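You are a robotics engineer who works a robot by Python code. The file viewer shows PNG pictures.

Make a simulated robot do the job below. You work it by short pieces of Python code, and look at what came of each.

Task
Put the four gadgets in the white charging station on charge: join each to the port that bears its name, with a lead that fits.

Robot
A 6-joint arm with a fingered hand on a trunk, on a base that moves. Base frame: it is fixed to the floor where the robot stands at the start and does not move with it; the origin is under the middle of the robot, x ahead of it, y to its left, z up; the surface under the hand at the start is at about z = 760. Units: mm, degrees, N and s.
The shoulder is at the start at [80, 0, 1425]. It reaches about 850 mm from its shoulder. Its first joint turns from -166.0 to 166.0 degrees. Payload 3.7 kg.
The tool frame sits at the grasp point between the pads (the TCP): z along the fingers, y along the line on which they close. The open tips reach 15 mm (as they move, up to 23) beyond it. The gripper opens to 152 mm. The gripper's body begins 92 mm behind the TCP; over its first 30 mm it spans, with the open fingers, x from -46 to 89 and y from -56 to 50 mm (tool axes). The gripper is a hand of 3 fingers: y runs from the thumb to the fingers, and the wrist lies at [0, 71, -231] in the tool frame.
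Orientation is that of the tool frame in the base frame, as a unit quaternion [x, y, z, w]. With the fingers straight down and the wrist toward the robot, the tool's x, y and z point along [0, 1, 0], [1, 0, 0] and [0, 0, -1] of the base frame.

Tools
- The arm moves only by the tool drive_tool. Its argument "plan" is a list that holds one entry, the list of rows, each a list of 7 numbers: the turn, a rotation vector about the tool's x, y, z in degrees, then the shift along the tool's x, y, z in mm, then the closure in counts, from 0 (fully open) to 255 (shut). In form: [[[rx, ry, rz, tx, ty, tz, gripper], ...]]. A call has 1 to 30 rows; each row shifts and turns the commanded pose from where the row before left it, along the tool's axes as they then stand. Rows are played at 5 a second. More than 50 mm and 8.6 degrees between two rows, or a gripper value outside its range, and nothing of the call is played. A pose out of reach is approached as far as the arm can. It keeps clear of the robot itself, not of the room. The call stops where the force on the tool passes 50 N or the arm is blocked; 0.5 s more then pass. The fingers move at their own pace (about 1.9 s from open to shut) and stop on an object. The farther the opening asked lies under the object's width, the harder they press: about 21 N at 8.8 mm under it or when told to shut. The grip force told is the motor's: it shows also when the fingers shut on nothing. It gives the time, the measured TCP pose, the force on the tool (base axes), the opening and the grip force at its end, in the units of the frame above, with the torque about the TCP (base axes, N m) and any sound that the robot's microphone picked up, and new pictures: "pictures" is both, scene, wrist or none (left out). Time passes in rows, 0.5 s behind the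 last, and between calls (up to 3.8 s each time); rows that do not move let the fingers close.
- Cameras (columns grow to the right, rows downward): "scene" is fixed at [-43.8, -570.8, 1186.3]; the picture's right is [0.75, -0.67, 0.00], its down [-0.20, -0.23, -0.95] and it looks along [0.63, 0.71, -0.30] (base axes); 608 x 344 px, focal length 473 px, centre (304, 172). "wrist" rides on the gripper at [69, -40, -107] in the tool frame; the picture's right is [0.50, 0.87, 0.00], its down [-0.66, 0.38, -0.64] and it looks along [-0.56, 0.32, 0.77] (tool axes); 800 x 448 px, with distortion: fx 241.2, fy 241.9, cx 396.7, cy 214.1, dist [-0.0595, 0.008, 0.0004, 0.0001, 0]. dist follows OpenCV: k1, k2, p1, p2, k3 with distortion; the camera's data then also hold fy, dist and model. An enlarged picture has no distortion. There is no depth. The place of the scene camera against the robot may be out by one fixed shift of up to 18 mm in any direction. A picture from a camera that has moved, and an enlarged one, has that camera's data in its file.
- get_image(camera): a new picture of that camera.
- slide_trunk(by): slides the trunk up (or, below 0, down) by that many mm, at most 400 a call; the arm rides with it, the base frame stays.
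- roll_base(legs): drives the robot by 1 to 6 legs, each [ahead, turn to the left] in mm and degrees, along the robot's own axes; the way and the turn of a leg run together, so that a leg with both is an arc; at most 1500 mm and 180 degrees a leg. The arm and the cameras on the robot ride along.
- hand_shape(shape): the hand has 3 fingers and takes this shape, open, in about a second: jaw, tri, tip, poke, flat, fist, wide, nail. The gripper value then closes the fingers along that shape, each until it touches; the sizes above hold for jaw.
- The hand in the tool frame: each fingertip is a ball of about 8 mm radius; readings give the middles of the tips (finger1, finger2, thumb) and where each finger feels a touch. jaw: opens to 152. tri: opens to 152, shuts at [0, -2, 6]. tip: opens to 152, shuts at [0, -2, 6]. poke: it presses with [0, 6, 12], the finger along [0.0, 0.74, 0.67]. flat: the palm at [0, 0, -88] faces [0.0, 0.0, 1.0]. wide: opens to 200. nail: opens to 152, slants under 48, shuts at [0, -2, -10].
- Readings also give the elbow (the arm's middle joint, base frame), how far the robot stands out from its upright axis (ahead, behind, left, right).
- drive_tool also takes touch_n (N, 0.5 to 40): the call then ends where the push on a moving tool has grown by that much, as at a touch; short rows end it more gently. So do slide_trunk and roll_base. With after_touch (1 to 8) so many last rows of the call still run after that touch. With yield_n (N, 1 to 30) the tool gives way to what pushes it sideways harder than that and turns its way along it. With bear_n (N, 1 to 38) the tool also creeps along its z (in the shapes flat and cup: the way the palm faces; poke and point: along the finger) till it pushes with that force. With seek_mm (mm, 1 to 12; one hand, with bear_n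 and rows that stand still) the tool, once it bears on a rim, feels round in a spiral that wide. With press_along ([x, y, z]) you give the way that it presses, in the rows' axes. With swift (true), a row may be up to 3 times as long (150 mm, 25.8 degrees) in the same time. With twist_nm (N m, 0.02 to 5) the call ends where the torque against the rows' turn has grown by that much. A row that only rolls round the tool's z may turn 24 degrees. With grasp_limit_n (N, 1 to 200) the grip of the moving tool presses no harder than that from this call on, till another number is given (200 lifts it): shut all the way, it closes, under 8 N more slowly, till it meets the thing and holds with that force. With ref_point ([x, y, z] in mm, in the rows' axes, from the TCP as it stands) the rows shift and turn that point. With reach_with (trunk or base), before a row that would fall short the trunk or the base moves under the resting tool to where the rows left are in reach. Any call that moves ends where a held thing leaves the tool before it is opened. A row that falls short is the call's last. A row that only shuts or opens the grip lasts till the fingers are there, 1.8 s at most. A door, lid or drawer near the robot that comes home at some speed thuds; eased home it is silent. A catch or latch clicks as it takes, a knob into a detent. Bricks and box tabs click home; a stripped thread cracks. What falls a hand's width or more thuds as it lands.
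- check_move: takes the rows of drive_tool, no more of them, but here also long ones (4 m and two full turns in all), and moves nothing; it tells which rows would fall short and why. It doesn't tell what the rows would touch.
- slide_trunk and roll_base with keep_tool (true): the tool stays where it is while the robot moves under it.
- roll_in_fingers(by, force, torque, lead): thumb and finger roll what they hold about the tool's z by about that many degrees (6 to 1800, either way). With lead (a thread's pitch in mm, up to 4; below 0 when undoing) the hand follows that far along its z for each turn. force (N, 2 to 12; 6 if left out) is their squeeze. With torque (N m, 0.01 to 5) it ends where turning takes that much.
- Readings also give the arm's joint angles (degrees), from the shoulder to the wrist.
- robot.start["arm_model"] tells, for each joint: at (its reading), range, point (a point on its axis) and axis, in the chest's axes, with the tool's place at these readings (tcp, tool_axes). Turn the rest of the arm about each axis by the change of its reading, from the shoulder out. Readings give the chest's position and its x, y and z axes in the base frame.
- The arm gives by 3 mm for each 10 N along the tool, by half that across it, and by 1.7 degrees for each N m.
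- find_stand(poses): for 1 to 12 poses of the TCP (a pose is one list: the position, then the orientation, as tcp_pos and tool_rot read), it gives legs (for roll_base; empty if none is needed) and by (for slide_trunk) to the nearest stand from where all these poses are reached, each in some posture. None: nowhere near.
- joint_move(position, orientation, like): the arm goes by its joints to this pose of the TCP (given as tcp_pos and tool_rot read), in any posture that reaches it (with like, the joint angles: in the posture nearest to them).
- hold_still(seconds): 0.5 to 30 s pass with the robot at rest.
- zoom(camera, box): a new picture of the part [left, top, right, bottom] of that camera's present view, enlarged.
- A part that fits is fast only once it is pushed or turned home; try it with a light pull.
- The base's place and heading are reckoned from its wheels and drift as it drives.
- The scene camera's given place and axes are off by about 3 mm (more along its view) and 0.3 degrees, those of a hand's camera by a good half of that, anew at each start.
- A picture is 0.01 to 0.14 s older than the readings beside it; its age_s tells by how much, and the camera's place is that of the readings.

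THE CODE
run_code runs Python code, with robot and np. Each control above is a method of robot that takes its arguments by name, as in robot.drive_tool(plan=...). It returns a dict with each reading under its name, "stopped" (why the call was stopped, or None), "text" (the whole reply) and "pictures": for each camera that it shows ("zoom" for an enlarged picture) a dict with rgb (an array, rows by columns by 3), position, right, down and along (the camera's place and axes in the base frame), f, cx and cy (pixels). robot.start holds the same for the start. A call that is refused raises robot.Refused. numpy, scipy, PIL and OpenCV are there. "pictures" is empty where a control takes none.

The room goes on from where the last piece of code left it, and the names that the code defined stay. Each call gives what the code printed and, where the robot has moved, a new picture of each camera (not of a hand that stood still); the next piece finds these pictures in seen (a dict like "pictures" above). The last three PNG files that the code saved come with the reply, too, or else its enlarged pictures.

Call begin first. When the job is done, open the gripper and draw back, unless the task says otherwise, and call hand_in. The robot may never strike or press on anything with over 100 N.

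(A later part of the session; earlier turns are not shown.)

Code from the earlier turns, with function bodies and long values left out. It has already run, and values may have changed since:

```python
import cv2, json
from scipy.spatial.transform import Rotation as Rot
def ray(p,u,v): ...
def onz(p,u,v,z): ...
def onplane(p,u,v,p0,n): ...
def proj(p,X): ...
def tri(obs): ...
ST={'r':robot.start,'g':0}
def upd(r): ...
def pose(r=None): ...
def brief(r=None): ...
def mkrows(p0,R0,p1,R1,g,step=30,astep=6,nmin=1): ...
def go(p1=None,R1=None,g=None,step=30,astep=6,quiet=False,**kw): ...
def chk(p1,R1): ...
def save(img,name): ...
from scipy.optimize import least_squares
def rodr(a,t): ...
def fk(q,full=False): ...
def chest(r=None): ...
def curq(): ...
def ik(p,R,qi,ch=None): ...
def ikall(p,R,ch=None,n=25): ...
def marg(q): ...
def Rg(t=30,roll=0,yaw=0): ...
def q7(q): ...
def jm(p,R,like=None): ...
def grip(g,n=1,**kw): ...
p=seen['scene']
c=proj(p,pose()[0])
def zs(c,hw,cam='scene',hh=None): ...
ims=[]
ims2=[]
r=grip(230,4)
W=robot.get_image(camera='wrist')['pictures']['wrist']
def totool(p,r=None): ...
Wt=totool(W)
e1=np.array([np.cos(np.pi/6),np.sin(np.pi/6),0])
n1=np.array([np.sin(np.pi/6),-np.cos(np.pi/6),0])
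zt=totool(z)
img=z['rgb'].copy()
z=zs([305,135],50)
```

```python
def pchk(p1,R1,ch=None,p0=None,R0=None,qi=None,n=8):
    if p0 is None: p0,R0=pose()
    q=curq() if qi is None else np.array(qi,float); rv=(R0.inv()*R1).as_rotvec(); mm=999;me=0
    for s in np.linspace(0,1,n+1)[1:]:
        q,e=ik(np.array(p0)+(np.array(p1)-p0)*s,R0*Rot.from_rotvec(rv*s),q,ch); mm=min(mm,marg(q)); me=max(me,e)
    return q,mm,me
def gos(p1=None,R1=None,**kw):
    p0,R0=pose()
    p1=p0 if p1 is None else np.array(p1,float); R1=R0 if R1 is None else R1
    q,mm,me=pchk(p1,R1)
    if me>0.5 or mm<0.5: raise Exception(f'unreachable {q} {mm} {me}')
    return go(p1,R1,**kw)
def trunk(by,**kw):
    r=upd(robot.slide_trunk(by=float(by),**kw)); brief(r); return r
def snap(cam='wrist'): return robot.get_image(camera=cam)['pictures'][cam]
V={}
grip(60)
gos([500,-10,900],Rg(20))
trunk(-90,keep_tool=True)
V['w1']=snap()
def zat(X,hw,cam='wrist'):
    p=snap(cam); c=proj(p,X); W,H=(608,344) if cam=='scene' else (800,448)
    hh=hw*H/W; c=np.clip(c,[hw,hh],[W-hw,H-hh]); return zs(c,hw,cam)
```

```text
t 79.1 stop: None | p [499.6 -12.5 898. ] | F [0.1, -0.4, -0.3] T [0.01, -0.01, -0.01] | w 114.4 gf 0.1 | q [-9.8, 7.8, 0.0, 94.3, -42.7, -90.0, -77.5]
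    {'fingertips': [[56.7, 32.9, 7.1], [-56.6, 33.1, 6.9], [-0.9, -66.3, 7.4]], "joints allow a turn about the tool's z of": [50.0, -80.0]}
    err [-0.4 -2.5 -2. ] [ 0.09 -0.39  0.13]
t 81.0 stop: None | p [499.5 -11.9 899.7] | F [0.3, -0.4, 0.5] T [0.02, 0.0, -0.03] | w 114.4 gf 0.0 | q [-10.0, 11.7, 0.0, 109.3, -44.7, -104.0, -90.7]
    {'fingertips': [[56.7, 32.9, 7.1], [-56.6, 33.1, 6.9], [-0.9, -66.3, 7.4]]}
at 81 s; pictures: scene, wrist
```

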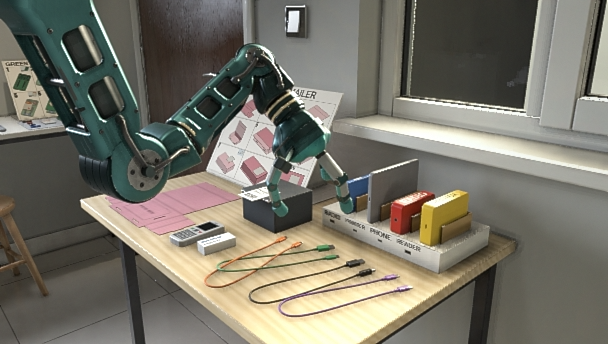

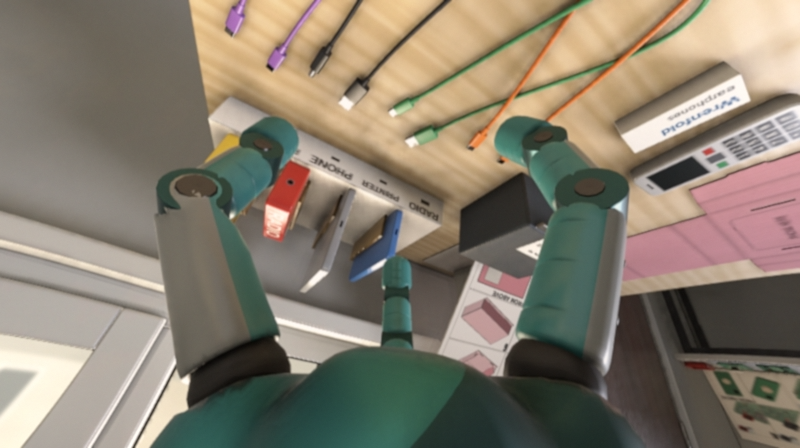

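```python
def Rz(a): return Rot.from_euler('z',a,degrees=True)
def Rx(a): return Rot.from_euler('x',a,degrees=True)
def Ry(a): return Rot.from_euler('y',a,degrees=True)
def up(img): return np.ascontiguousarray(img[::-1,::-1])
grip(0)
print(pchk([520,-70,860],Rg(30)*Rz(30)))
gos([520,-70,860],Rg(30)*Rz(30))
V['w2']=snap()
V['w2a']=zat([635,-110,780],67); V['w2b']=zat([635,-40,780],67); V['w2c']=zat([650,-90,830],67)
```

```text
(array([   1.29,   11.18,  101.16,  -34.5 , -101.83,  -62.55]), np.float64(11.408229724492344), np.float64(4.1555279767217576e-13))
t 83.8 stop: None | p [520.8 -69.8 860.1] | F [-0.1, 0.4, -0.9] T [0.02, -0.01, 0.0] | w 151.5 gf 0.1 | q [1.6, 11.3, 0.0, 101.3, -34.1, -102.0, -62.9]
    {'fingertips': [[72.9, 42.2, 6.6], [-73.2, 41.7, 5.7], [-0.1, -84.0, 6.4]], "joints allow a turn about the tool's z of": [20.0, -100.0]}
    err [0.8 0.2 0.1] [0.24 0.05 0.06]
at 84 s; pictures: scene, wrist, 080_zoom.png, 082_zoom.png, 084_zoom.png
```

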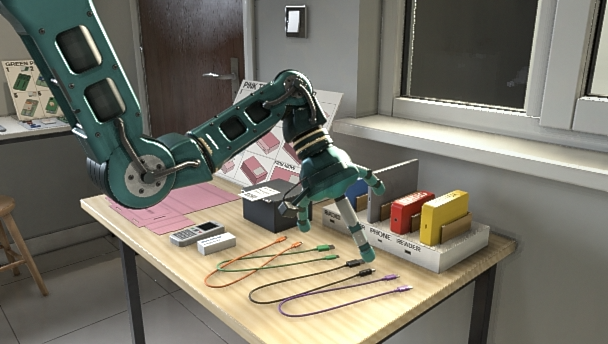

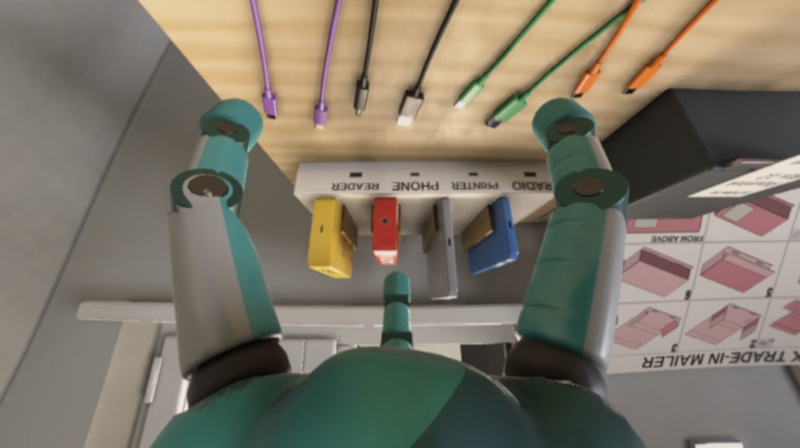

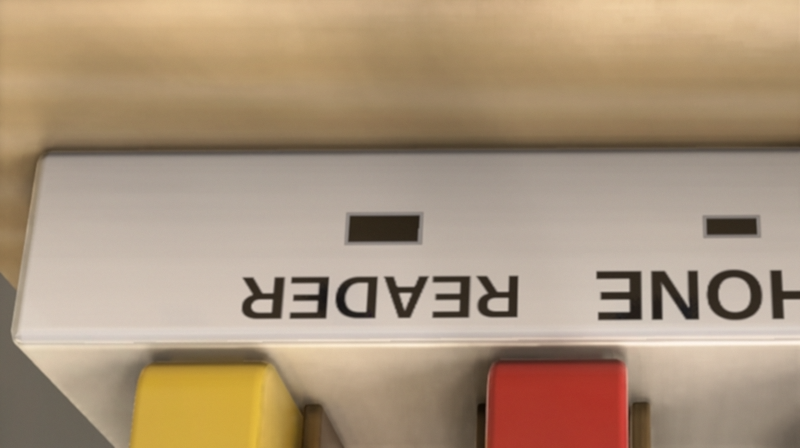

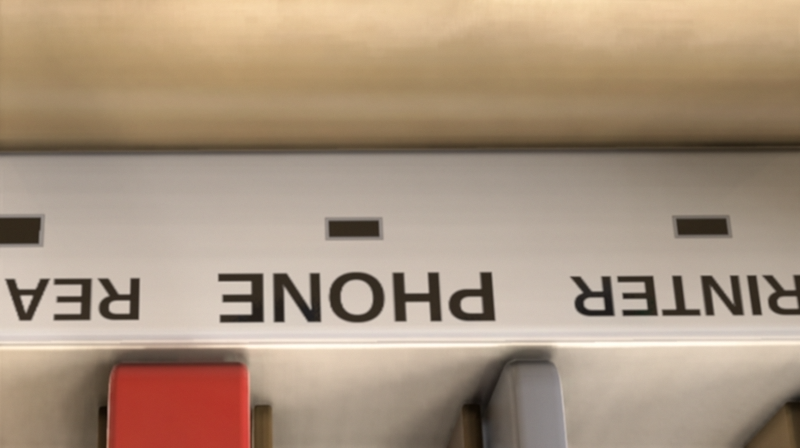

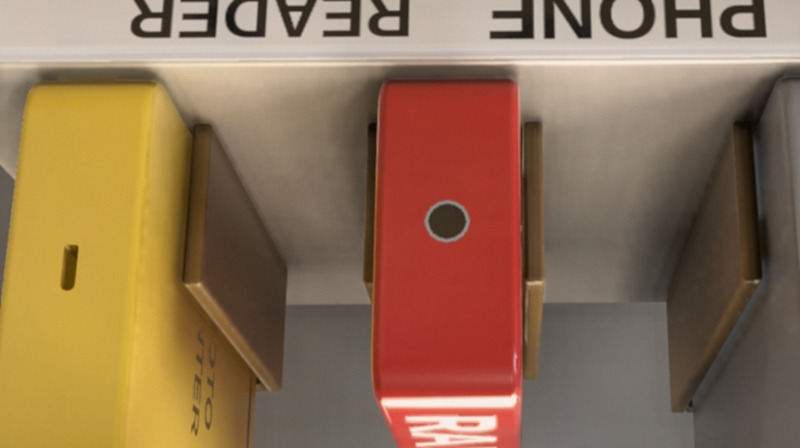

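```python
V['w2d']=zs([310,105],67,'wrist'); V['w2e']=zs([440,100],67,'wrist'); V['w2f']=zs([470,230],67,'wrist')
```

```text
at 84 s; pictures: 086_zoom.png, 087_zoom.png, 088_zoom.png
```

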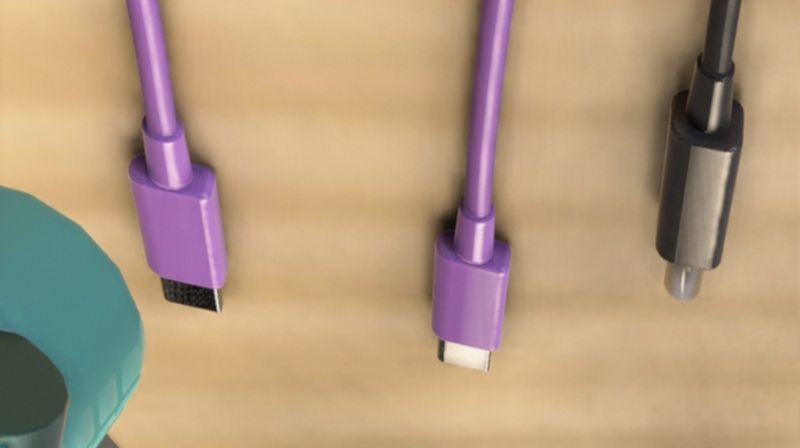

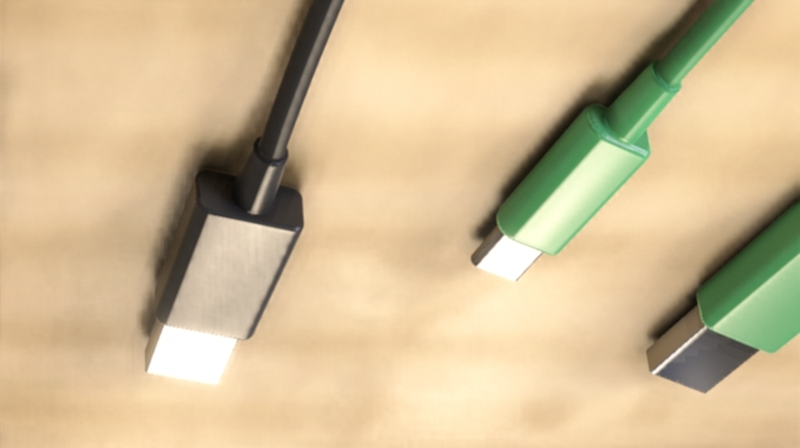

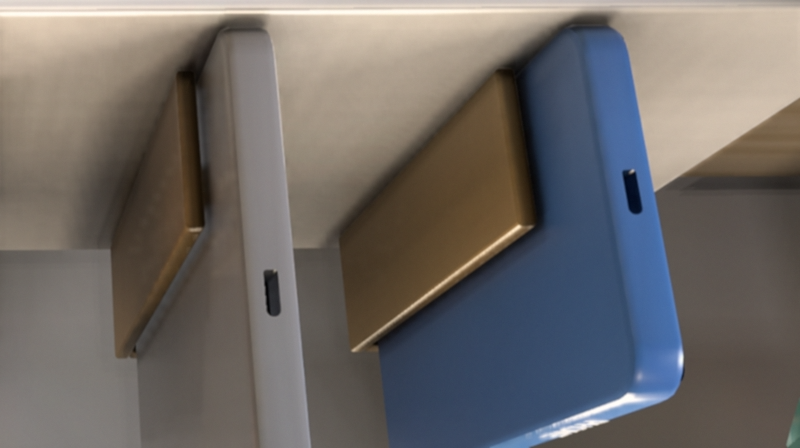

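```python
gos([470,30,875],Rg(30)*Rz(30))
V['w3']=snap()
V['w3a']=zat([635,65,790],67); V['w3b']=zat([650,55,845],67); V['w3c']=zat([530,85,765],67)
```

```text
Traceback (most recent call last):
  File "code17", line 2, in <module>
    gos([470,30,875],Rg(30)*Rz(30))
    ~~~^^^^^^^^^^^^^^^^^^^^^^^^^^^^
  File "code14", line 12, in gos
    if me>0.5 or mm<0.5: raise Exception(f'unreachable {q} {mm} {me}')
                         ^^^^^^^^^^^^^^^^^^^^^^^^^^^^^^^^^^^^^^^^^^^^^
Exception: unreachable [ -16.61    5.82  111.3   -38.54 -115.    -51.76] 1.4210854715202004e-14 2.5643994052663492
at 84 s; pictures: none, as the robot has not moved
```

```python
gos([500,25,880],Rg(35)*Rz(25))
V['w3']=snap()
V['w3a']=zat([635,65,790],67); V['w3b']=zat([655,55,850],67); V['w3c']=zat([525,85,765],67)
```

```text
t 85.2 stop: None | p [498.6  27.4 881.4] | F [-0.6, -0.3, -0.6] T [-0.01, -0.01, 0.01] | w 151.5 gf 0.0 | q [-16.5, 6.4, 0.0, 109.6, -40.9, -107.6, -53.1]
    {'fingertips': [[72.9, 42.2, 6.6], [-73.2, 41.7, 5.7], [-0.1, -84.0, 6.4]], "joints allow a turn about the tool's z of": [10.0, -110.0]}
    err [-1.4  2.4  1.4] [-0.33 -0.22  0.06]
at 85 s; pictures: scene, wrist, 092_zoom.png, 094_zoom.png, 096_zoom.png
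```

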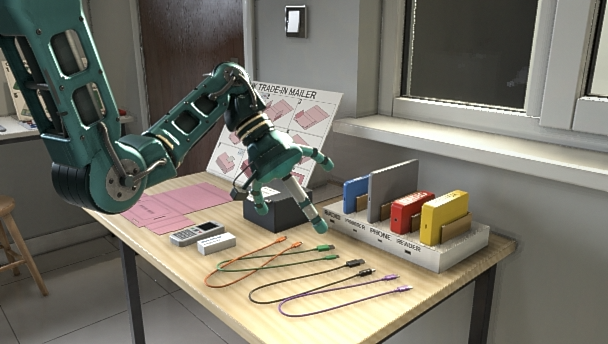

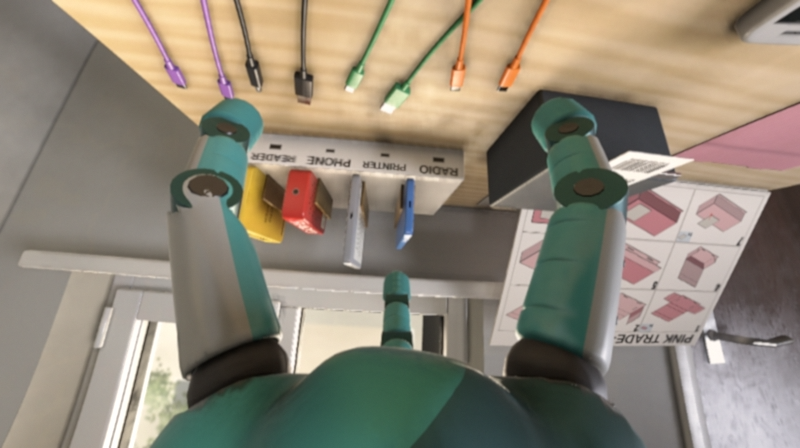

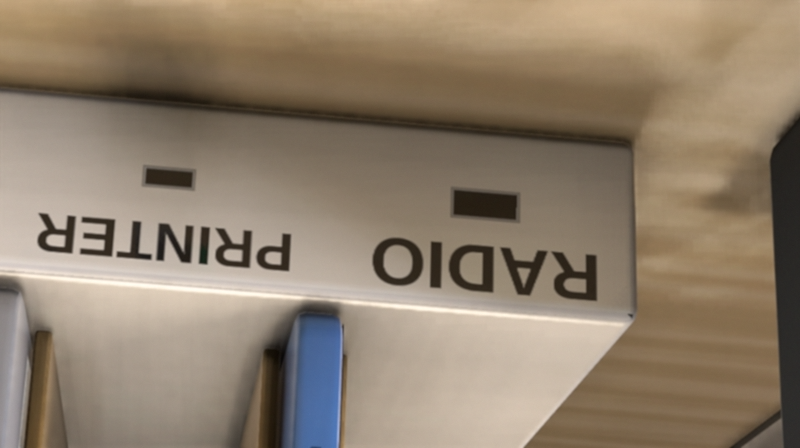

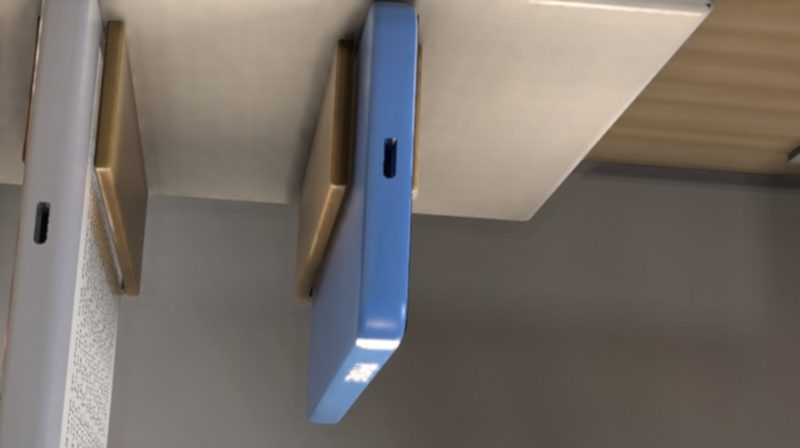

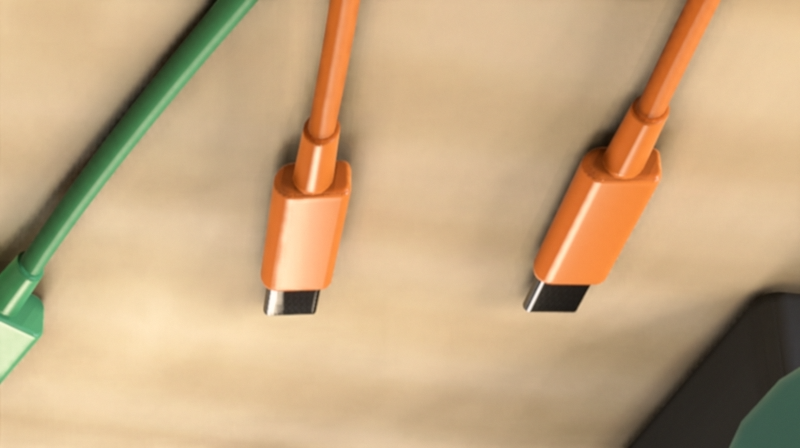

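```python
for n,k in (('READER','w2a'),):pass
V['w3d']=zat([635,-70,785],67); V['w3e']=zat([650,-90,830],67)
V['s1']=zs([358,205],51); V['s2']=zs([405,232],51)
save(np.vstack([V['w3d']['rgb'],V['w3e']['rgb']]),'a.png'); save(np.vstack([V['s1']['rgb'],V['s2']['rgb']]),'b.png')
print(tri([(V['w2b'],702,226),(V['w3a'],169,178)]))
print(tri([(V['w2f'],272,293),(V['w3b'],42,223)]))
print(tri([(V['w2f'],632,191),(V['w3b'],390,158)]))
```

```text
(array([636.47,  17.79, 780.94]), array([1.35, 1.35]))
(array([639.48, -15.01, 857.62]), array([1.34, 1.34]))
(array([639.26,  50.88, 839.55]), array([1.39, 1.39]))
at 85 s; pictures: a.png, b.png
```

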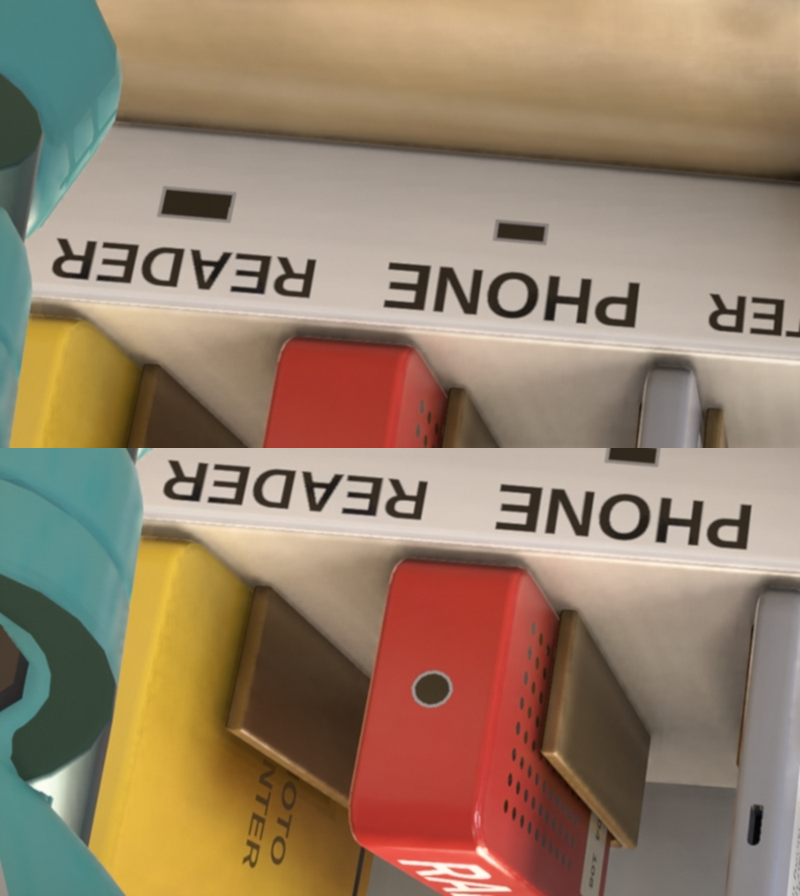

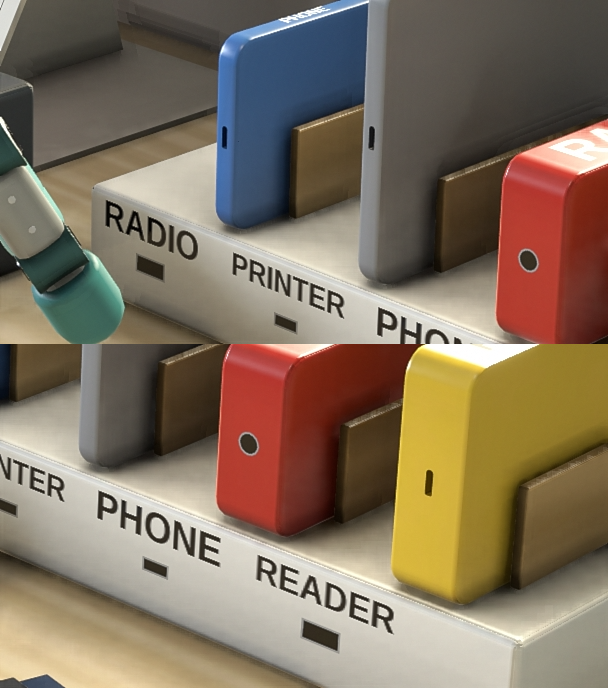

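```python
OBS={'pRADIO':[('w3a',486,204),('s1',150,268)],
'pPRINTER':[('w2b',702,226),('w3a',169,178),('s1',286,323)],
'pPHONE':[('w2a',732,227),('w2b',354,228),('w3d',521,232),('s2',155,567-344)],
'pREADER':[('w2a',384,228),('w3d',197,204),('s2',320,635-344)],
'blue':[('w2f',632,191),('w3b',390,158),('s1',224,138)],
'grey':[('w2f',272,293),('w3b',42,223),('w3e',756,824-448),('s1',372,138)],
'red':[('w2c',447,221),('w3e',432,689-448),('s1',528,260),('s2',248,443-344)],
'yellow':[('w2c',69,267),('s2',429,483-344)],
'cTL':[('w3a',634,317),('s1',93,190)],'cTR':[('w2a',15,342),('s2',518,645-344)]}
names=list(OBS); grp=['w2','w3','s']
def gof(k): return 2 if k[0]=='s' else grp.index(k[:2])
def res(x):
    X=x[:3*len(names)].reshape(-1,3); D=x[3*len(names):].reshape(3,6); out=[]
    for i,n in enumerate(names):
        for k,u,v in OBS[n]:
            o,d=ray(V[k],u,v); g=gof(k); o=o+D[g,:3]; d=Rot.from_rotvec(np.radians(D[g,3:])).apply(d)
            e=X[i]-o; out+=list((e-d*(e@d))/0.2)
    out+=list(D[0,:3]/1.2)+list(D[1,:3]/1.2)+list(D[2,:3]/10)+list(D[:2,3:].ravel()/0.25)+list(D[2,3:]/0.3)
    return np.array(out)
x0=np.r_[np.array([tri([(V[k],u,v) for k,u,v in OBS[n]])[0] for n in names]).ravel(),np.zeros(18)]
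s=least_squares(res,x0); P={n:s.x[3*i:3*i+3] for i,n in enumerate(names)}
for n in names: print(n,P[n])
print(s.x[-18:].reshape(3,6)); print(np.abs(s.fun).max())
```

```text
pRADIO [634.95  83.04 781.4 ]
pPRINTER [635.54  17.48 781.54]
pPHONE [635.56 -48.12 781.7 ]
pREADER [ 635.79 -113.84  781.62]
blue [637.65  50.38 840.03]
grey [638.73 -15.   857.85]
red [637.95 -80.86 835.34]
yellow [ 638.4  -146.84  843.14]
cTL [636.69 114.56 802.48]
cTR [ 637.83 -181.32  803.37]
[[-0.2   0.21  0.74 -0.05 -0.2  -0.02]
 [ 0.08 -0.11 -0.73 -0.18  0.15  0.03]
 [ 8.63 -6.93 -0.58  0.37  0.06 -0.12]]
1.597480814398864
at 85 s; pictures: none, as the robot has not moved
```

```python
SD=s.x[-6:].copy()
def fixs(p):
    q=dict(p); R=Rot.from_rotvec(np.radians(SD[3:])); q['position']=np.array(p['position'])+SD[:3]
    for k in('right','down','along'): q[k]=R.apply(p[k])
    return q
def projN(p,X):
    d=X-np.array(p['position']); w=d@p['along']; x=d@p['right']/w; y=d@p['down']/w
    if 'dist' in p and p['dist'] is not None and np.any(p['dist']):
        k1,k2,p1,p2,k3=p['dist']; r2=x*x+y*y; s_=1+k1*r2+k2*r2*r2
        x,y=x*s_+2*p1*x*y+p2*(r2+2*x*x), y*s_+p1*(r2+2*y*y)+2*p2*x*y
    return np.stack([p['cx']+p['f']*x,p['cy']+p.get('fy',p['f'])*y],-1)
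def ortho(p,c,hx,hy,res=10,grid=5):
    # top view: up = +x, left = +y
    xs=c[0]+hx-(np.arange(int(2*hx*res))+.5)/res; ys=c[1]+hy-(np.arange(int(2*hy*res))+.5)/res
    X=np.stack(np.broadcast_arrays(xs[:,None],ys[None,:],c[2]),-1).astype(float)
    uv=projN(p,X).astype(np.float32); im=cv2.remap(p['rgb'],uv[...,0],uv[...,1],cv2.INTER_CUBIC)
    ov=im.copy()
    for gx in np.arange(np.ceil((c[0]-hx)/grid)*grid,c[0]+hx,grid):
        v=int((c[0]+hx-gx)*res); cv2.line(ov,(0,v),(im.shape[1],v),(0,0,255),1)
    for gy in np.arange(np.ceil((c[1]-hy)/grid)*grid,c[1]+hy,grid):
        u=int((c[1]+hy-gy)*res); cv2.line(ov,(u,0),(u,im.shape[0]),(0,0,255),1)
    im=cv2.addWeighted(im,.75,ov,.25,0)
    for gx in np.arange(np.ceil((c[0]-hx)/grid/2)*grid*2,c[0]+hx,grid*2): cv2.putText(im,f'{gx:.0f}',(2,int((c[0]+hx-gx)*res)+4),0,.4,(255,0,0),1)
    for gy in np.arange(np.ceil((c[1]-hy)/grid/2)*grid*2,c[1]+hy,grid*2): cv2.putText(im,f'{gy:.0f}',(int((c[1]+hy-gy)*res)-12,12),0,.4,(255,0,0),1)
    return im
save(ortho(V['w2d'],[550,-130,764],30,55),'a.png'); save(ortho(V['w2e'],[545,-20,765],30,55),'b.png'); save(ortho(V['w3c'],[518,90,764],30,45),'c.png')
```

```text
at 85 s; pictures: a.png, b.png, c.png
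```

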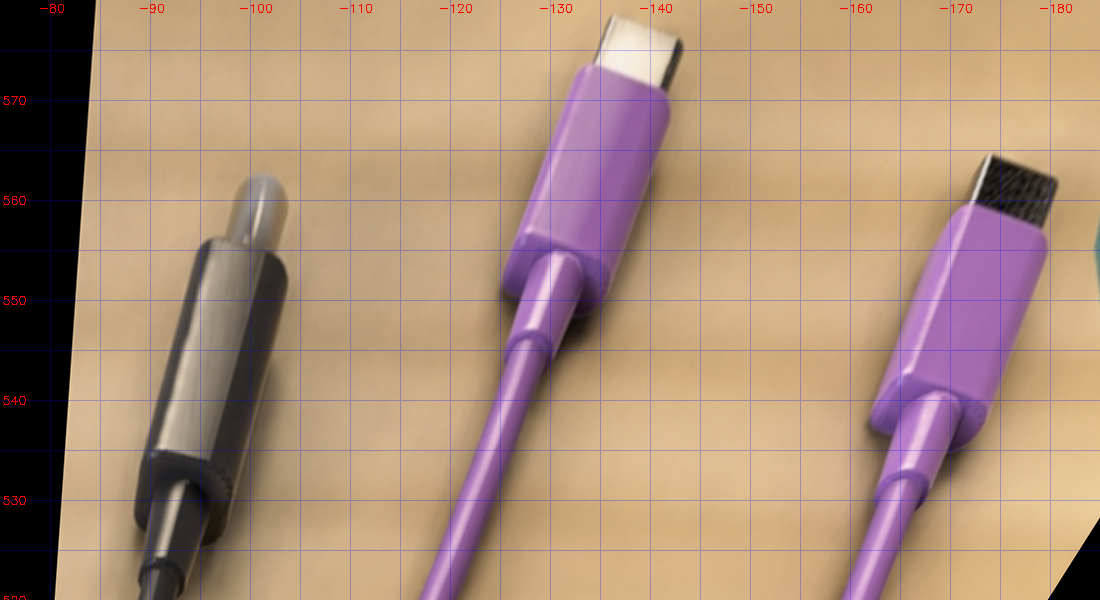

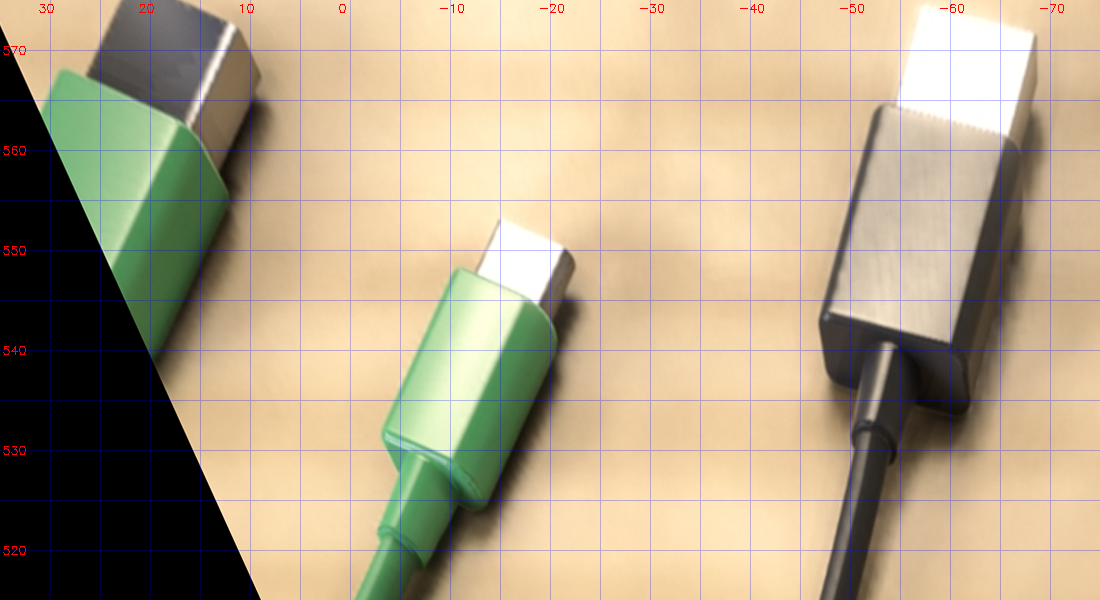

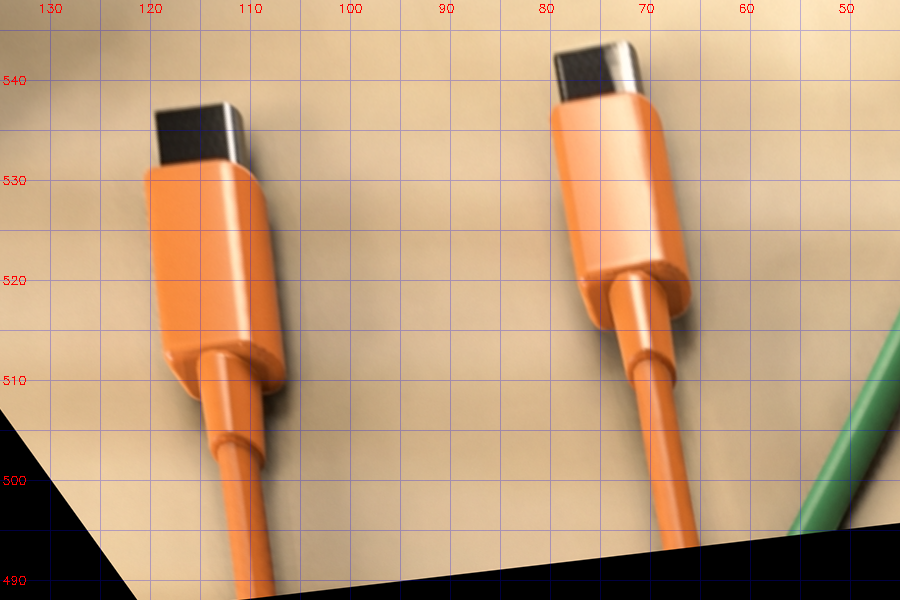

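```python
gos([510,-40,930],Rg(40)*Rz(10))
ims=[];ims2=[]
c=proj(fixs(snap('scene')),pose()[0]+[-15,0,35])
for sh in ('wide','flat','fist','tip'):
    r=upd(robot.hand_shape(shape=sh)); print(sh,r['grip_width'],r['fingertips'])
    for g in (150,230,255):
        r=grip(g,3); print(sh,g,r['grip_width'],r['grip_force'],r['fingertips'])
    ims.append(zs(c,80)['rgb']); ims2.append(snap()['rgb'])
save(np.vstack([np.hstack(ims[:2]),np.hstack(ims[2:])]),'a.png')
save(np.vstack([np.hstack(ims2[:2]),np.hstack(ims2[2:])]),'b.png')
```

```text
t 86.1 stop: None | p [511.1 -43.3 929.5] | F [0.3, -1.2, -0.4] T [-0.03, -0.03, 0.01] | w 151.5 gf 0.0 | q [-4.8, 3.6, 0.0, 119.9, -41.3, -94.4, -75.1]
    {'fingertips': [[72.9, 42.2, 6.6], [-73.2, 41.7, 5.7], [-0.1, -84.0, 6.4]], "joints allow a turn about the tool's z of": [30.0, -80.0]}
    err [ 1.1 -3.3 -0.5] [0.51 0.14 0.05]
wide 196.3 [[94.1, 54.1, -8.8], [-93.8, 53.8, -7.3], [-0.3, -107.5, -10.2]]
wide 150 81.6 0.1 [[41.7, 24.3, 6.6], [-41.6, 23.8, 6.7], [0.0, -50.3, 6.2]]
wide 230 19.9 0.0 [[14.9, 8.0, 6.4], [-15.4, 9.2, 4.9], [-0.2, -18.0, 5.8]]
wide 255 0.0 21.3 [[5.9, 2.9, 5.4], [-5.4, 3.5, 5.6], [0.2, -5.6, 6.2]]
flat 147.9 [[15.3, 8.9, 14.9], [-14.0, 7.6, 14.9], [0.5, 31.8, -8.8]]
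flat 150 147.9 0.0 [[15.3, 8.9, 14.9], [-15.3, 8.9, 15.2], [0.1, 34.7, -10.1]]
flat 230 147.9 0.0 [[15.3, 8.9, 14.9], [-15.3, 8.9, 15.2], [0.1, 34.7, -10.1]]
flat 255 147.9 0.0 [[15.3, 8.9, 14.9], [-15.3, 8.9, 15.2], [0.1, 34.7, -10.1]]
fist 0.0 [[6.3, 3.7, 1.9], [-2.3, 1.2, 2.8], [0.1, 11.9, -13.3]]
fist 150 0.0 0.1 [[7.7, 4.3, -10.2], [-0.9, -0.6, -9.7], [0.0, 13.7, -22.1]]
fist 230 0.0 0.1 [[7.7, 4.3, -10.2], [-0.9, -0.6, -9.7], [0.0, 13.7, -22.1]]
fist 255 0.0 0.0 [[7.7, 4.3, -10.2], [-1.1, -0.2, -10.3], [0.0, 13.7, -22.1]]
tip 148.3 [[56.0, 32.8, 11.1], [-54.4, 31.7, 11.8], [-0.4, -74.9, 8.6]]
tip 150 63.1 0.1 [[34.3, 19.1, 5.7], [-34.4, 20.2, 6.4], [-0.2, -39.7, 6.1]]
tip 230 14.1 0.1 [[13.1, 7.5, 5.4], [-12.5, 6.4, 6.1], [0.7, -14.8, 6.1]]
tip 255 0.0 20.7 [[6.5, 2.8, 6.6], [-6.7, 2.8, 6.5], [-0.2, -5.7, 6.3]]
at 132 s; pictures: scene, wrist, a.png, b.png
```

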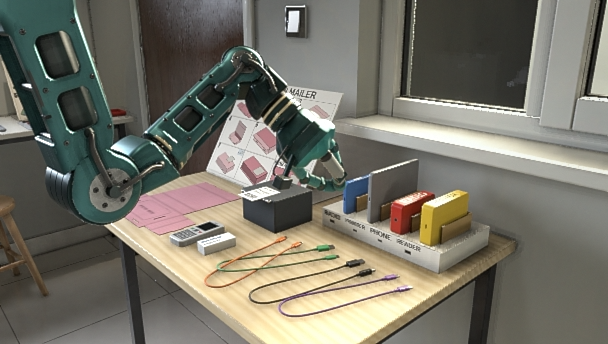

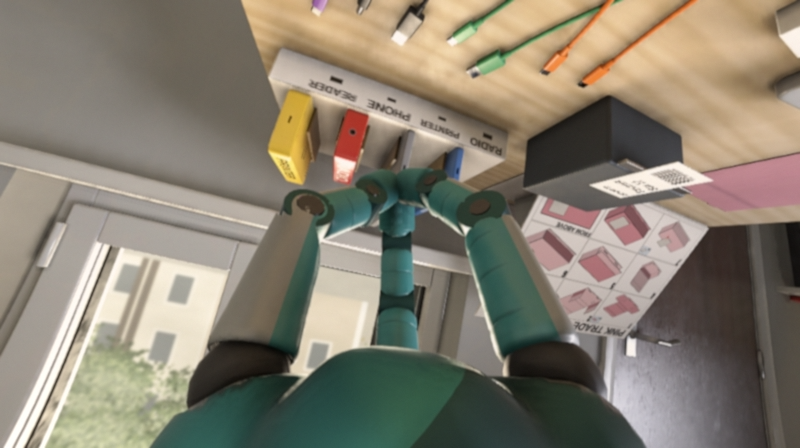

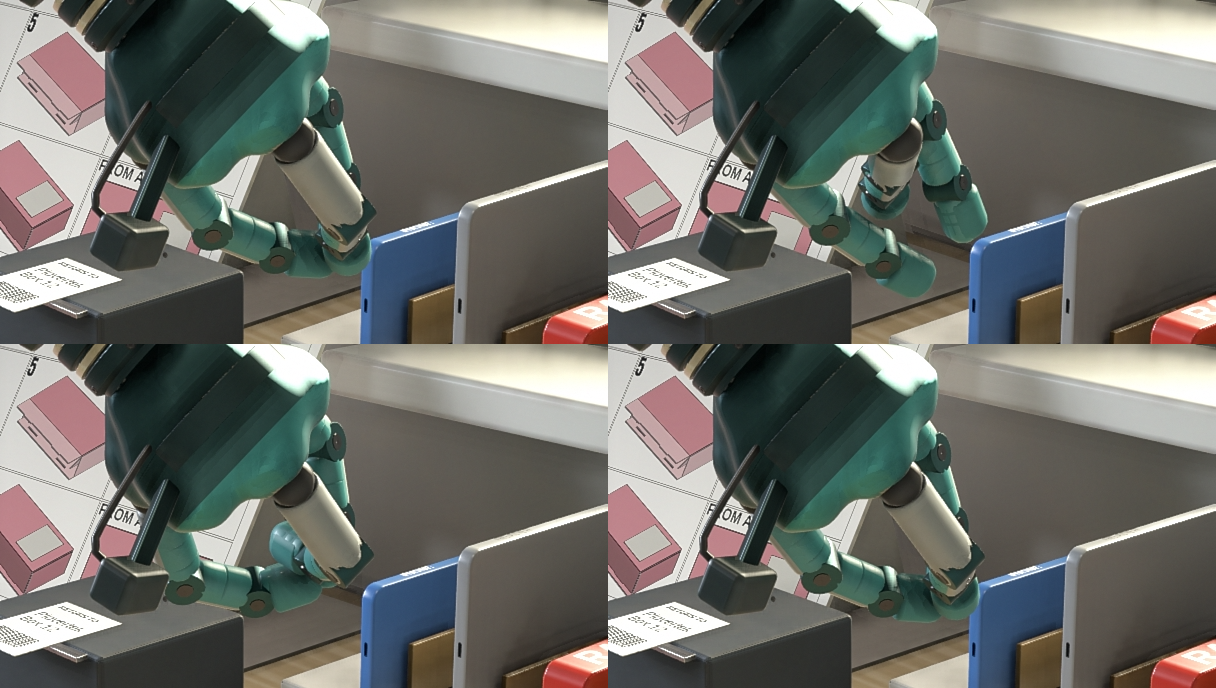

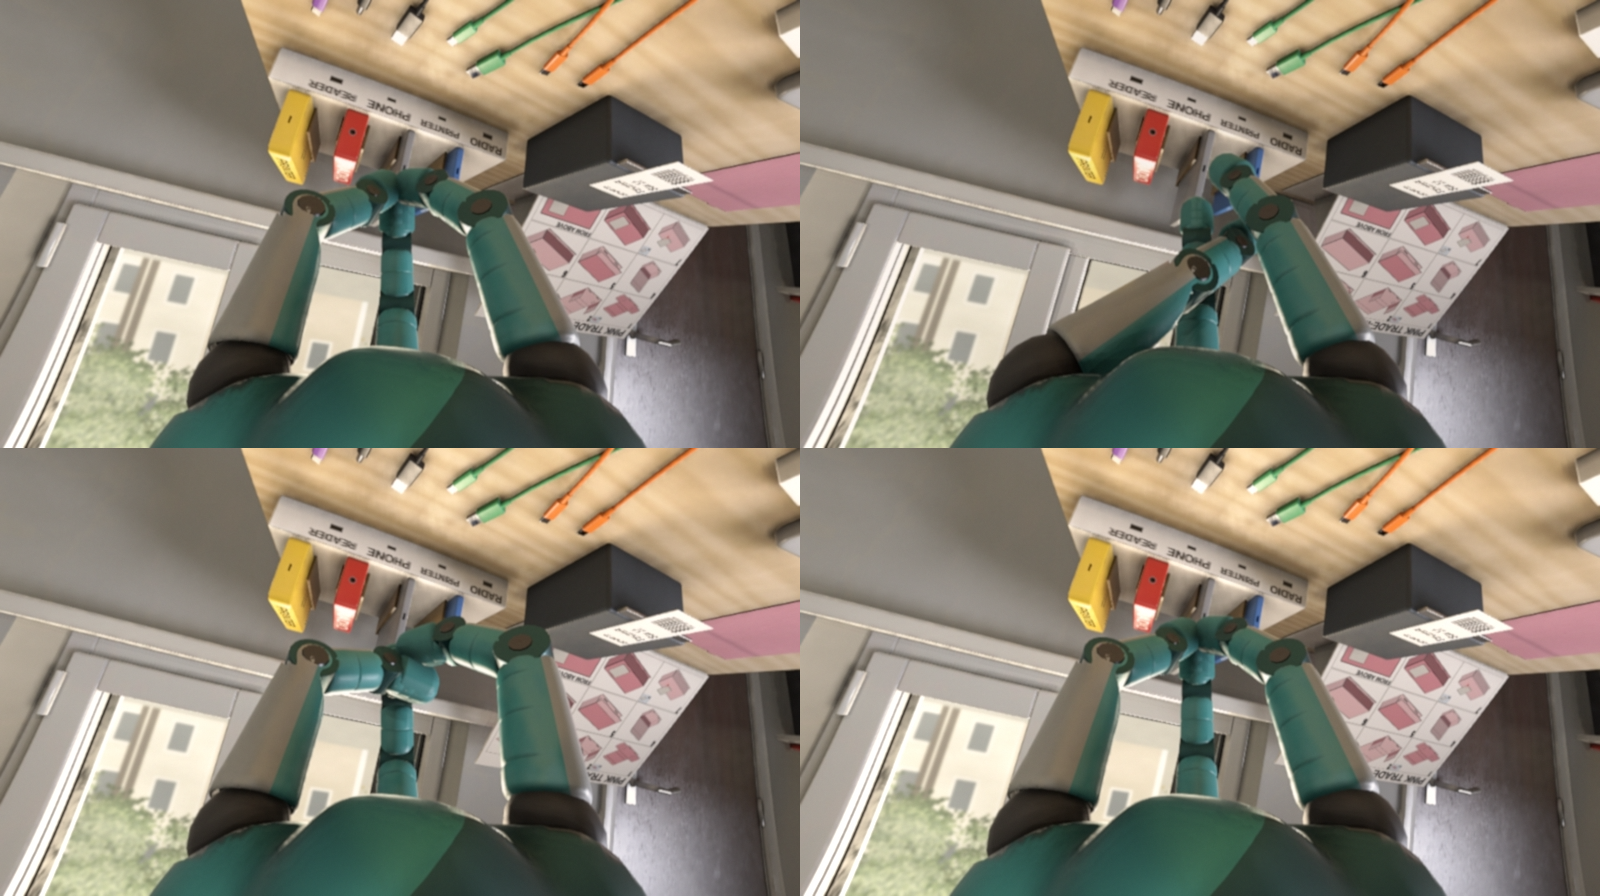

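```python
def RT(t=48,roll=0,yaw=0,pitch=0): return Rz(yaw)*Ry(-pitch)*Rg(t,roll)*Rz(30)
def chs(h,bx=0,by=0,hd=0): return (np.array([bx,by,h],float),Rz(hd).as_matrix())
for h in (1330,1280,1230,1180):
    out=[]
    for n,p,R,qi in [('pick',[x,y,775],RT(48,0,yw),[0,11,101,-34,-80,-63]) for x,y,yw in((510,113,5),(530,-8,-27),(535,-168,-20))]+[('port',[612,y,795],RT(48),[0,11,101,-34,-80,-63]) for y in(83,-114)]+[('gad',[615,y,840],RT(48,90),[15,30,70,50,-60,-60]) for y in(40,-25,-90,-157)]:
        q,e=ik(p,R,qi,chs(h)); a,B,pts=fk(q,True); out.append((n,p[1],q.round().tolist(),round(e),'elb',(pts[2]+[0,0,h]).round().tolist()))
    print(h); [print('  ',o) for o in out]
```

```text
1330
   ('pick', 113, [-30.0, 4.0, 86.0, -41.0, -85.0, -18.0], 0, 'elb', [131.0, 30.0, 992.0])
   ('pick', -8, [-18.0, 12.0, 75.0, -40.0, -96.0, -1.0], 0, 'elb', [179.0, 33.0, 1003.0])
   ('pick', -168, [10.0, 8.0, 81.0, -39.0, -74.0, -29.0], 0, 'elb', [160.0, -14.0, 997.0])
   ('port', 83, [-21.0, 20.0, 67.0, -41.0, -80.0, -20.0], 0, 'elb', [221.0, 53.0, 1022.0])
   ('port', -114, [8.0, 16.0, 74.0, -34.0, -65.0, -45.0], 0, 'elb', [205.0, -17.0, 1011.0])
   ('gad', 40, [20.0, 28.0, 37.0, 60.0, -72.0, -72.0], 0, 'elb', [259.0, -65.0, 1044.0])
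   ('gad', -25, [28.0, 40.0, 13.0, 60.0, -72.0, -86.0], 5, 'elb', [297.0, -115.0, 1090.0])
   ('gad', -90, [35.0, 42.0, 13.0, 56.0, -76.0, -86.0], 24, 'elb', [289.0, -144.0, 1099.0])
   ('gad', -157, [41.0, 44.0, 13.0, 53.0, -78.0, -86.0], 49, 'elb', [280.0, -171.0, 1110.0])
1280
   ('pick', 113, [-30.0, 4.0, 97.0, -41.0, -93.0, -25.0], 0, 'elb', [130.0, 29.0, 942.0])
   ('pick', -8, [-18.0, 11.0, 87.0, -42.0, -105.0, -9.0], 0, 'elb', [175.0, 31.0, 952.0])
   ('pick', -168, [10.0, 7.0, 92.0, -38.0, -83.0, -36.0], 0, 'elb', [157.0, -14.0, 946.0])
   ('port', 83, [-21.0, 19.0, 79.0, -40.0, -89.0, -28.0], 0, 'elb', [217.0, 51.0, 970.0])
   ('port', -114, [8.0, 15.0, 86.0, -32.0, -74.0, -52.0], 0, 'elb', [203.0, -17.0, 960.0])
   ('gad', 40, [20.0, 22.0, 60.0, 57.0, -81.0, -57.0], 0, 'elb', [229.0, -54.0, 976.0])
   ('gad', -25, [28.0, 28.0, 49.0, 56.0, -85.0, -66.0], 0, 'elb', [249.0, -90.0, 996.0])
   ('gad', -90, [35.0, 42.0, 22.0, 56.0, -83.0, -80.0], 0, 'elb', [288.0, -145.0, 1049.0])
   ('gad', -157, [41.0, 48.0, 13.0, 53.0, -83.0, -84.0], 24, 'elb', [289.0, -181.0, 1076.0])
1230
   ('pick', 113, [-30.0, 5.0, 106.0, -42.0, -101.0, -32.0], 0, 'elb', [136.0, 32.0, 893.0])
   ('pick', -8, [-18.0, 12.0, 97.0, -44.0, -112.0, -16.0], 0, 'elb', [180.0, 33.0, 904.0])
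   ('pick', -168, [10.0, 8.0, 102.0, -38.0, -91.0, -43.0], 0, 'elb', [164.0, -15.0, 898.0])
   ('port', 83, [-21.0, 20.0, 89.0, -41.0, -97.0, -34.0], 0, 'elb', [222.0, 53.0, 922.0])
   ('port', -114, [8.0, 17.0, 95.0, -31.0, -83.0, -57.0], 0, 'elb', [210.0, -18.0, 913.0])
   ('gad', 40, [20.0, 20.0, 74.0, 56.0, -87.0, -47.0], 0, 'elb', [220.0, -51.0, 921.0])
   ('gad', -25, [28.0, 25.0, 65.0, 56.0, -92.0, -54.0], 0, 'elb', [236.0, -83.0, 936.0])
   ('gad', -90, [35.0, 33.0, 51.0, 55.0, -95.0, -63.0], 0, 'elb', [257.0, -124.0, 963.0])
   ('gad', -157, [41.0, 52.0, 13.0, 53.0, -88.0, -82.0], 2, 'elb', [298.0, -190.0, 1045.0])
1180
   ('pick', 113, [-30.0, 8.0, 114.0, -44.0, -109.0, -40.0], 0, 'elb', [150.0, 40.0, 847.0])
   ('pick', -8, [-17.0, 13.0, 104.0, -47.0, -115.0, -23.0], 17, 'elb', [184.0, 32.0, 855.0])
   ('pick', -168, [10.0, 11.0, 110.0, -38.0, -100.0, -49.0], 0, 'elb', [178.0, -18.0, 852.0])
   ('port', 83, [-21.0, 23.0, 96.0, -42.0, -104.0, -41.0], 0, 'elb', [234.0, 58.0, 879.0])
   ('port', -114, [8.0, 19.0, 102.0, -30.0, -92.0, -62.0], 0, 'elb', [225.0, -20.0, 870.0])
   ('gad', 40, [20.0, 20.0, 84.0, 56.0, -94.0, -38.0], 0, 'elb', [221.0, -51.0, 871.0])
   ('gad', -25, [28.0, 25.0, 76.0, 57.0, -98.0, -45.0], 0, 'elb', [234.0, -82.0, 885.0])
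   ('gad', -90, [35.0, 32.0, 65.0, 57.0, -102.0, -53.0], 0, 'elb', [251.0, -120.0, 908.0])
   ('gad', -157, [41.0, 42.0, 45.0, 55.0, -101.0, -64.0], 0, 'elb', [272.0, -167.0, 950.0])
at 132 s; pictures: none, as the robot has not moved
```

```python
def tablemap():
    z=fixs(robot.zoom(camera='scene',box=[170,190,450,344])['pictures']['zoom'])
    return ortho(z,[460,0,762],200,230,res=2.4,grid=25),z
m,z=tablemap(); save(m,'a.png')
z=zs([245,265],50); save(z['rgb'],'b.png')
z=zs([290,295],50); save(z['rgb'],'c.png')
```

```text
at 132 s; pictures: a.png, b.png, c.png
```

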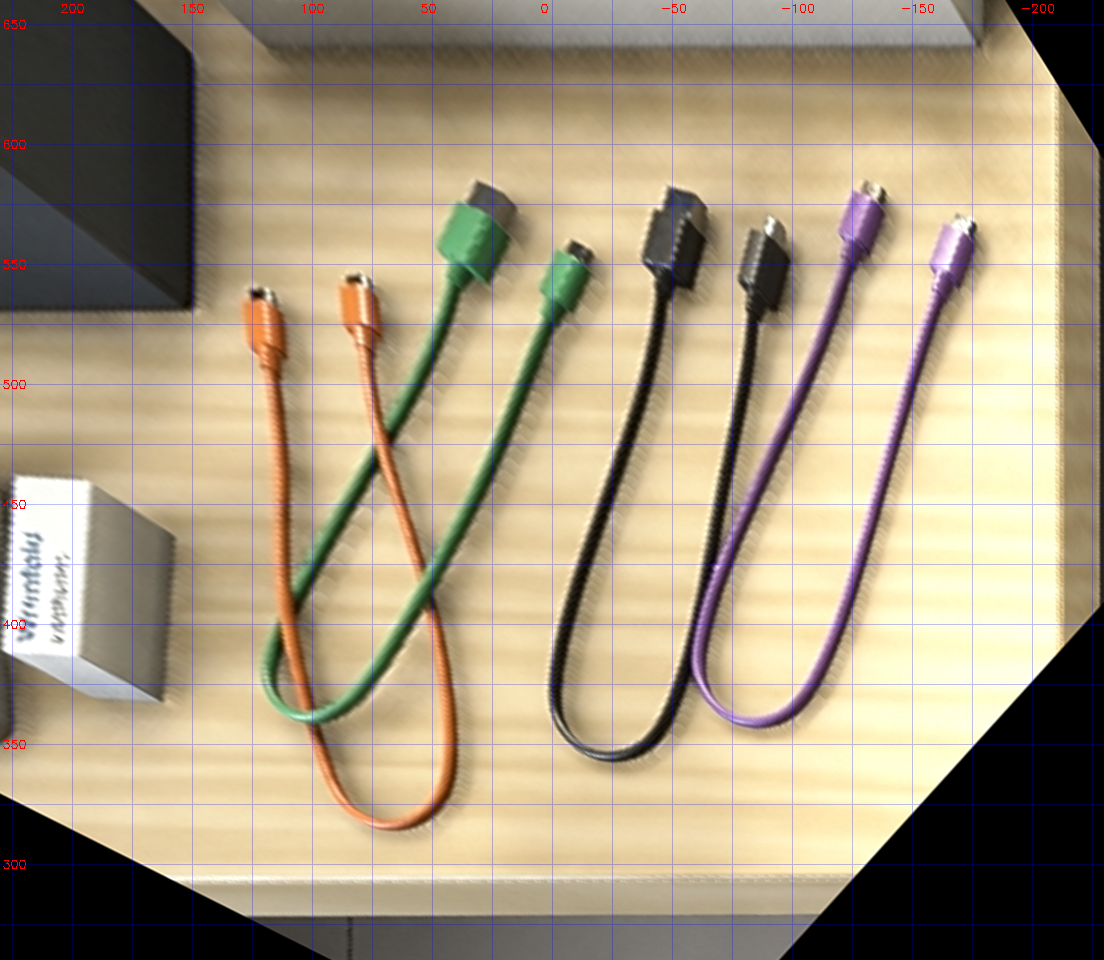

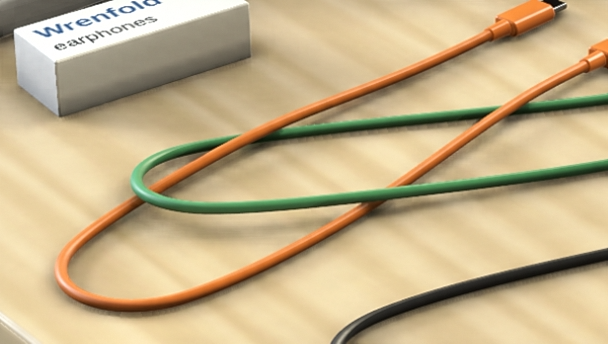

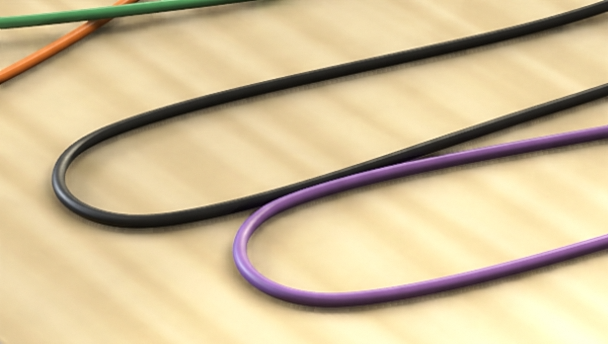

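```python
UU=np.array([np.cos(np.radians(150)),np.sin(np.radians(150)),0])
def pinch_t(w):
    r=(w/2+8.5)/.866; return -UU*r/2+np.array([0,0,6.])
def tcp_for(X,R,pt): return np.array(X,float)-R.apply(pt)
grip(200,2)
R1=RT(45,0,-13)
p1=tcp_for([540,-54,810],R1,pinch_t(15)); print(p1,pchk(p1,R1))
gos([520,-50,860],R1)
trunk(-35,keep_tool=True)
gos(p1,R1)
V['k1']=zat([550,-56,764],67)
```

```text
[542.23 -54.52 820.77] (array([ -6.17,   7.62,  90.9 , -38.99, -90.06, -30.03]), np.float64(21.165003702159737), np.float64(4.3992615245941044e-13))
t 135.2 stop: None | p [520.3 -48.6 859.2] | F [0.6, -0.7, 0.1] T [0.02, -0.01, 0.01] | w 30.9 gf 0.0 | q [-7.5, 4.6, 0.0, 103.1, -39.9, -98.1, -35.0]
    {'fingertips': [[22.6, 12.1, 5.8], [-21.0, 12.2, 6.3], [0.6, -24.2, 5.5]], "joints allow a turn about the tool's z of": [210.0, -120.0]}
    err [ 0.3  1.4 -0.8] [-0.16  0.12  0.01]
t 136.5 stop: None | p [520.  -47.9 858.7] | F [-0.2, 0.0, 0.4] T [0.04, -0.02, 0.01] | w 30.9 gf 0.1 | q [-7.5, 6.1, 0.0, 109.6, -40.8, -104.1, -40.4]
    {'fingertips': [[22.6, 12.1, 5.8], [-21.0, 12.2, 6.3], [0.6, -24.2, 5.5]]}
t 137.4 stop: None | p [542.2 -56.7 819.3] | F [0.1, 1.0, -0.4] T [-0.03, -0.01, 0.01] | w 30.9 gf 0.1 | q [-5.6, 7.7, 0.0, 98.7, -39.0, -95.6, -35.3]
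    {'fingertips': [[21.5, 12.6, 6.4], [-21.0, 12.2, 6.3], [0.6, -24.2, 5.5]], "joints allow a turn about the tool's z of": [220.0, -120.0]}
    err [-0.03 -2.18 -1.47] [ 0.06 -0.24  0.09]
at 137 s; pictures: scene, wrist, 139_zoom.png
```

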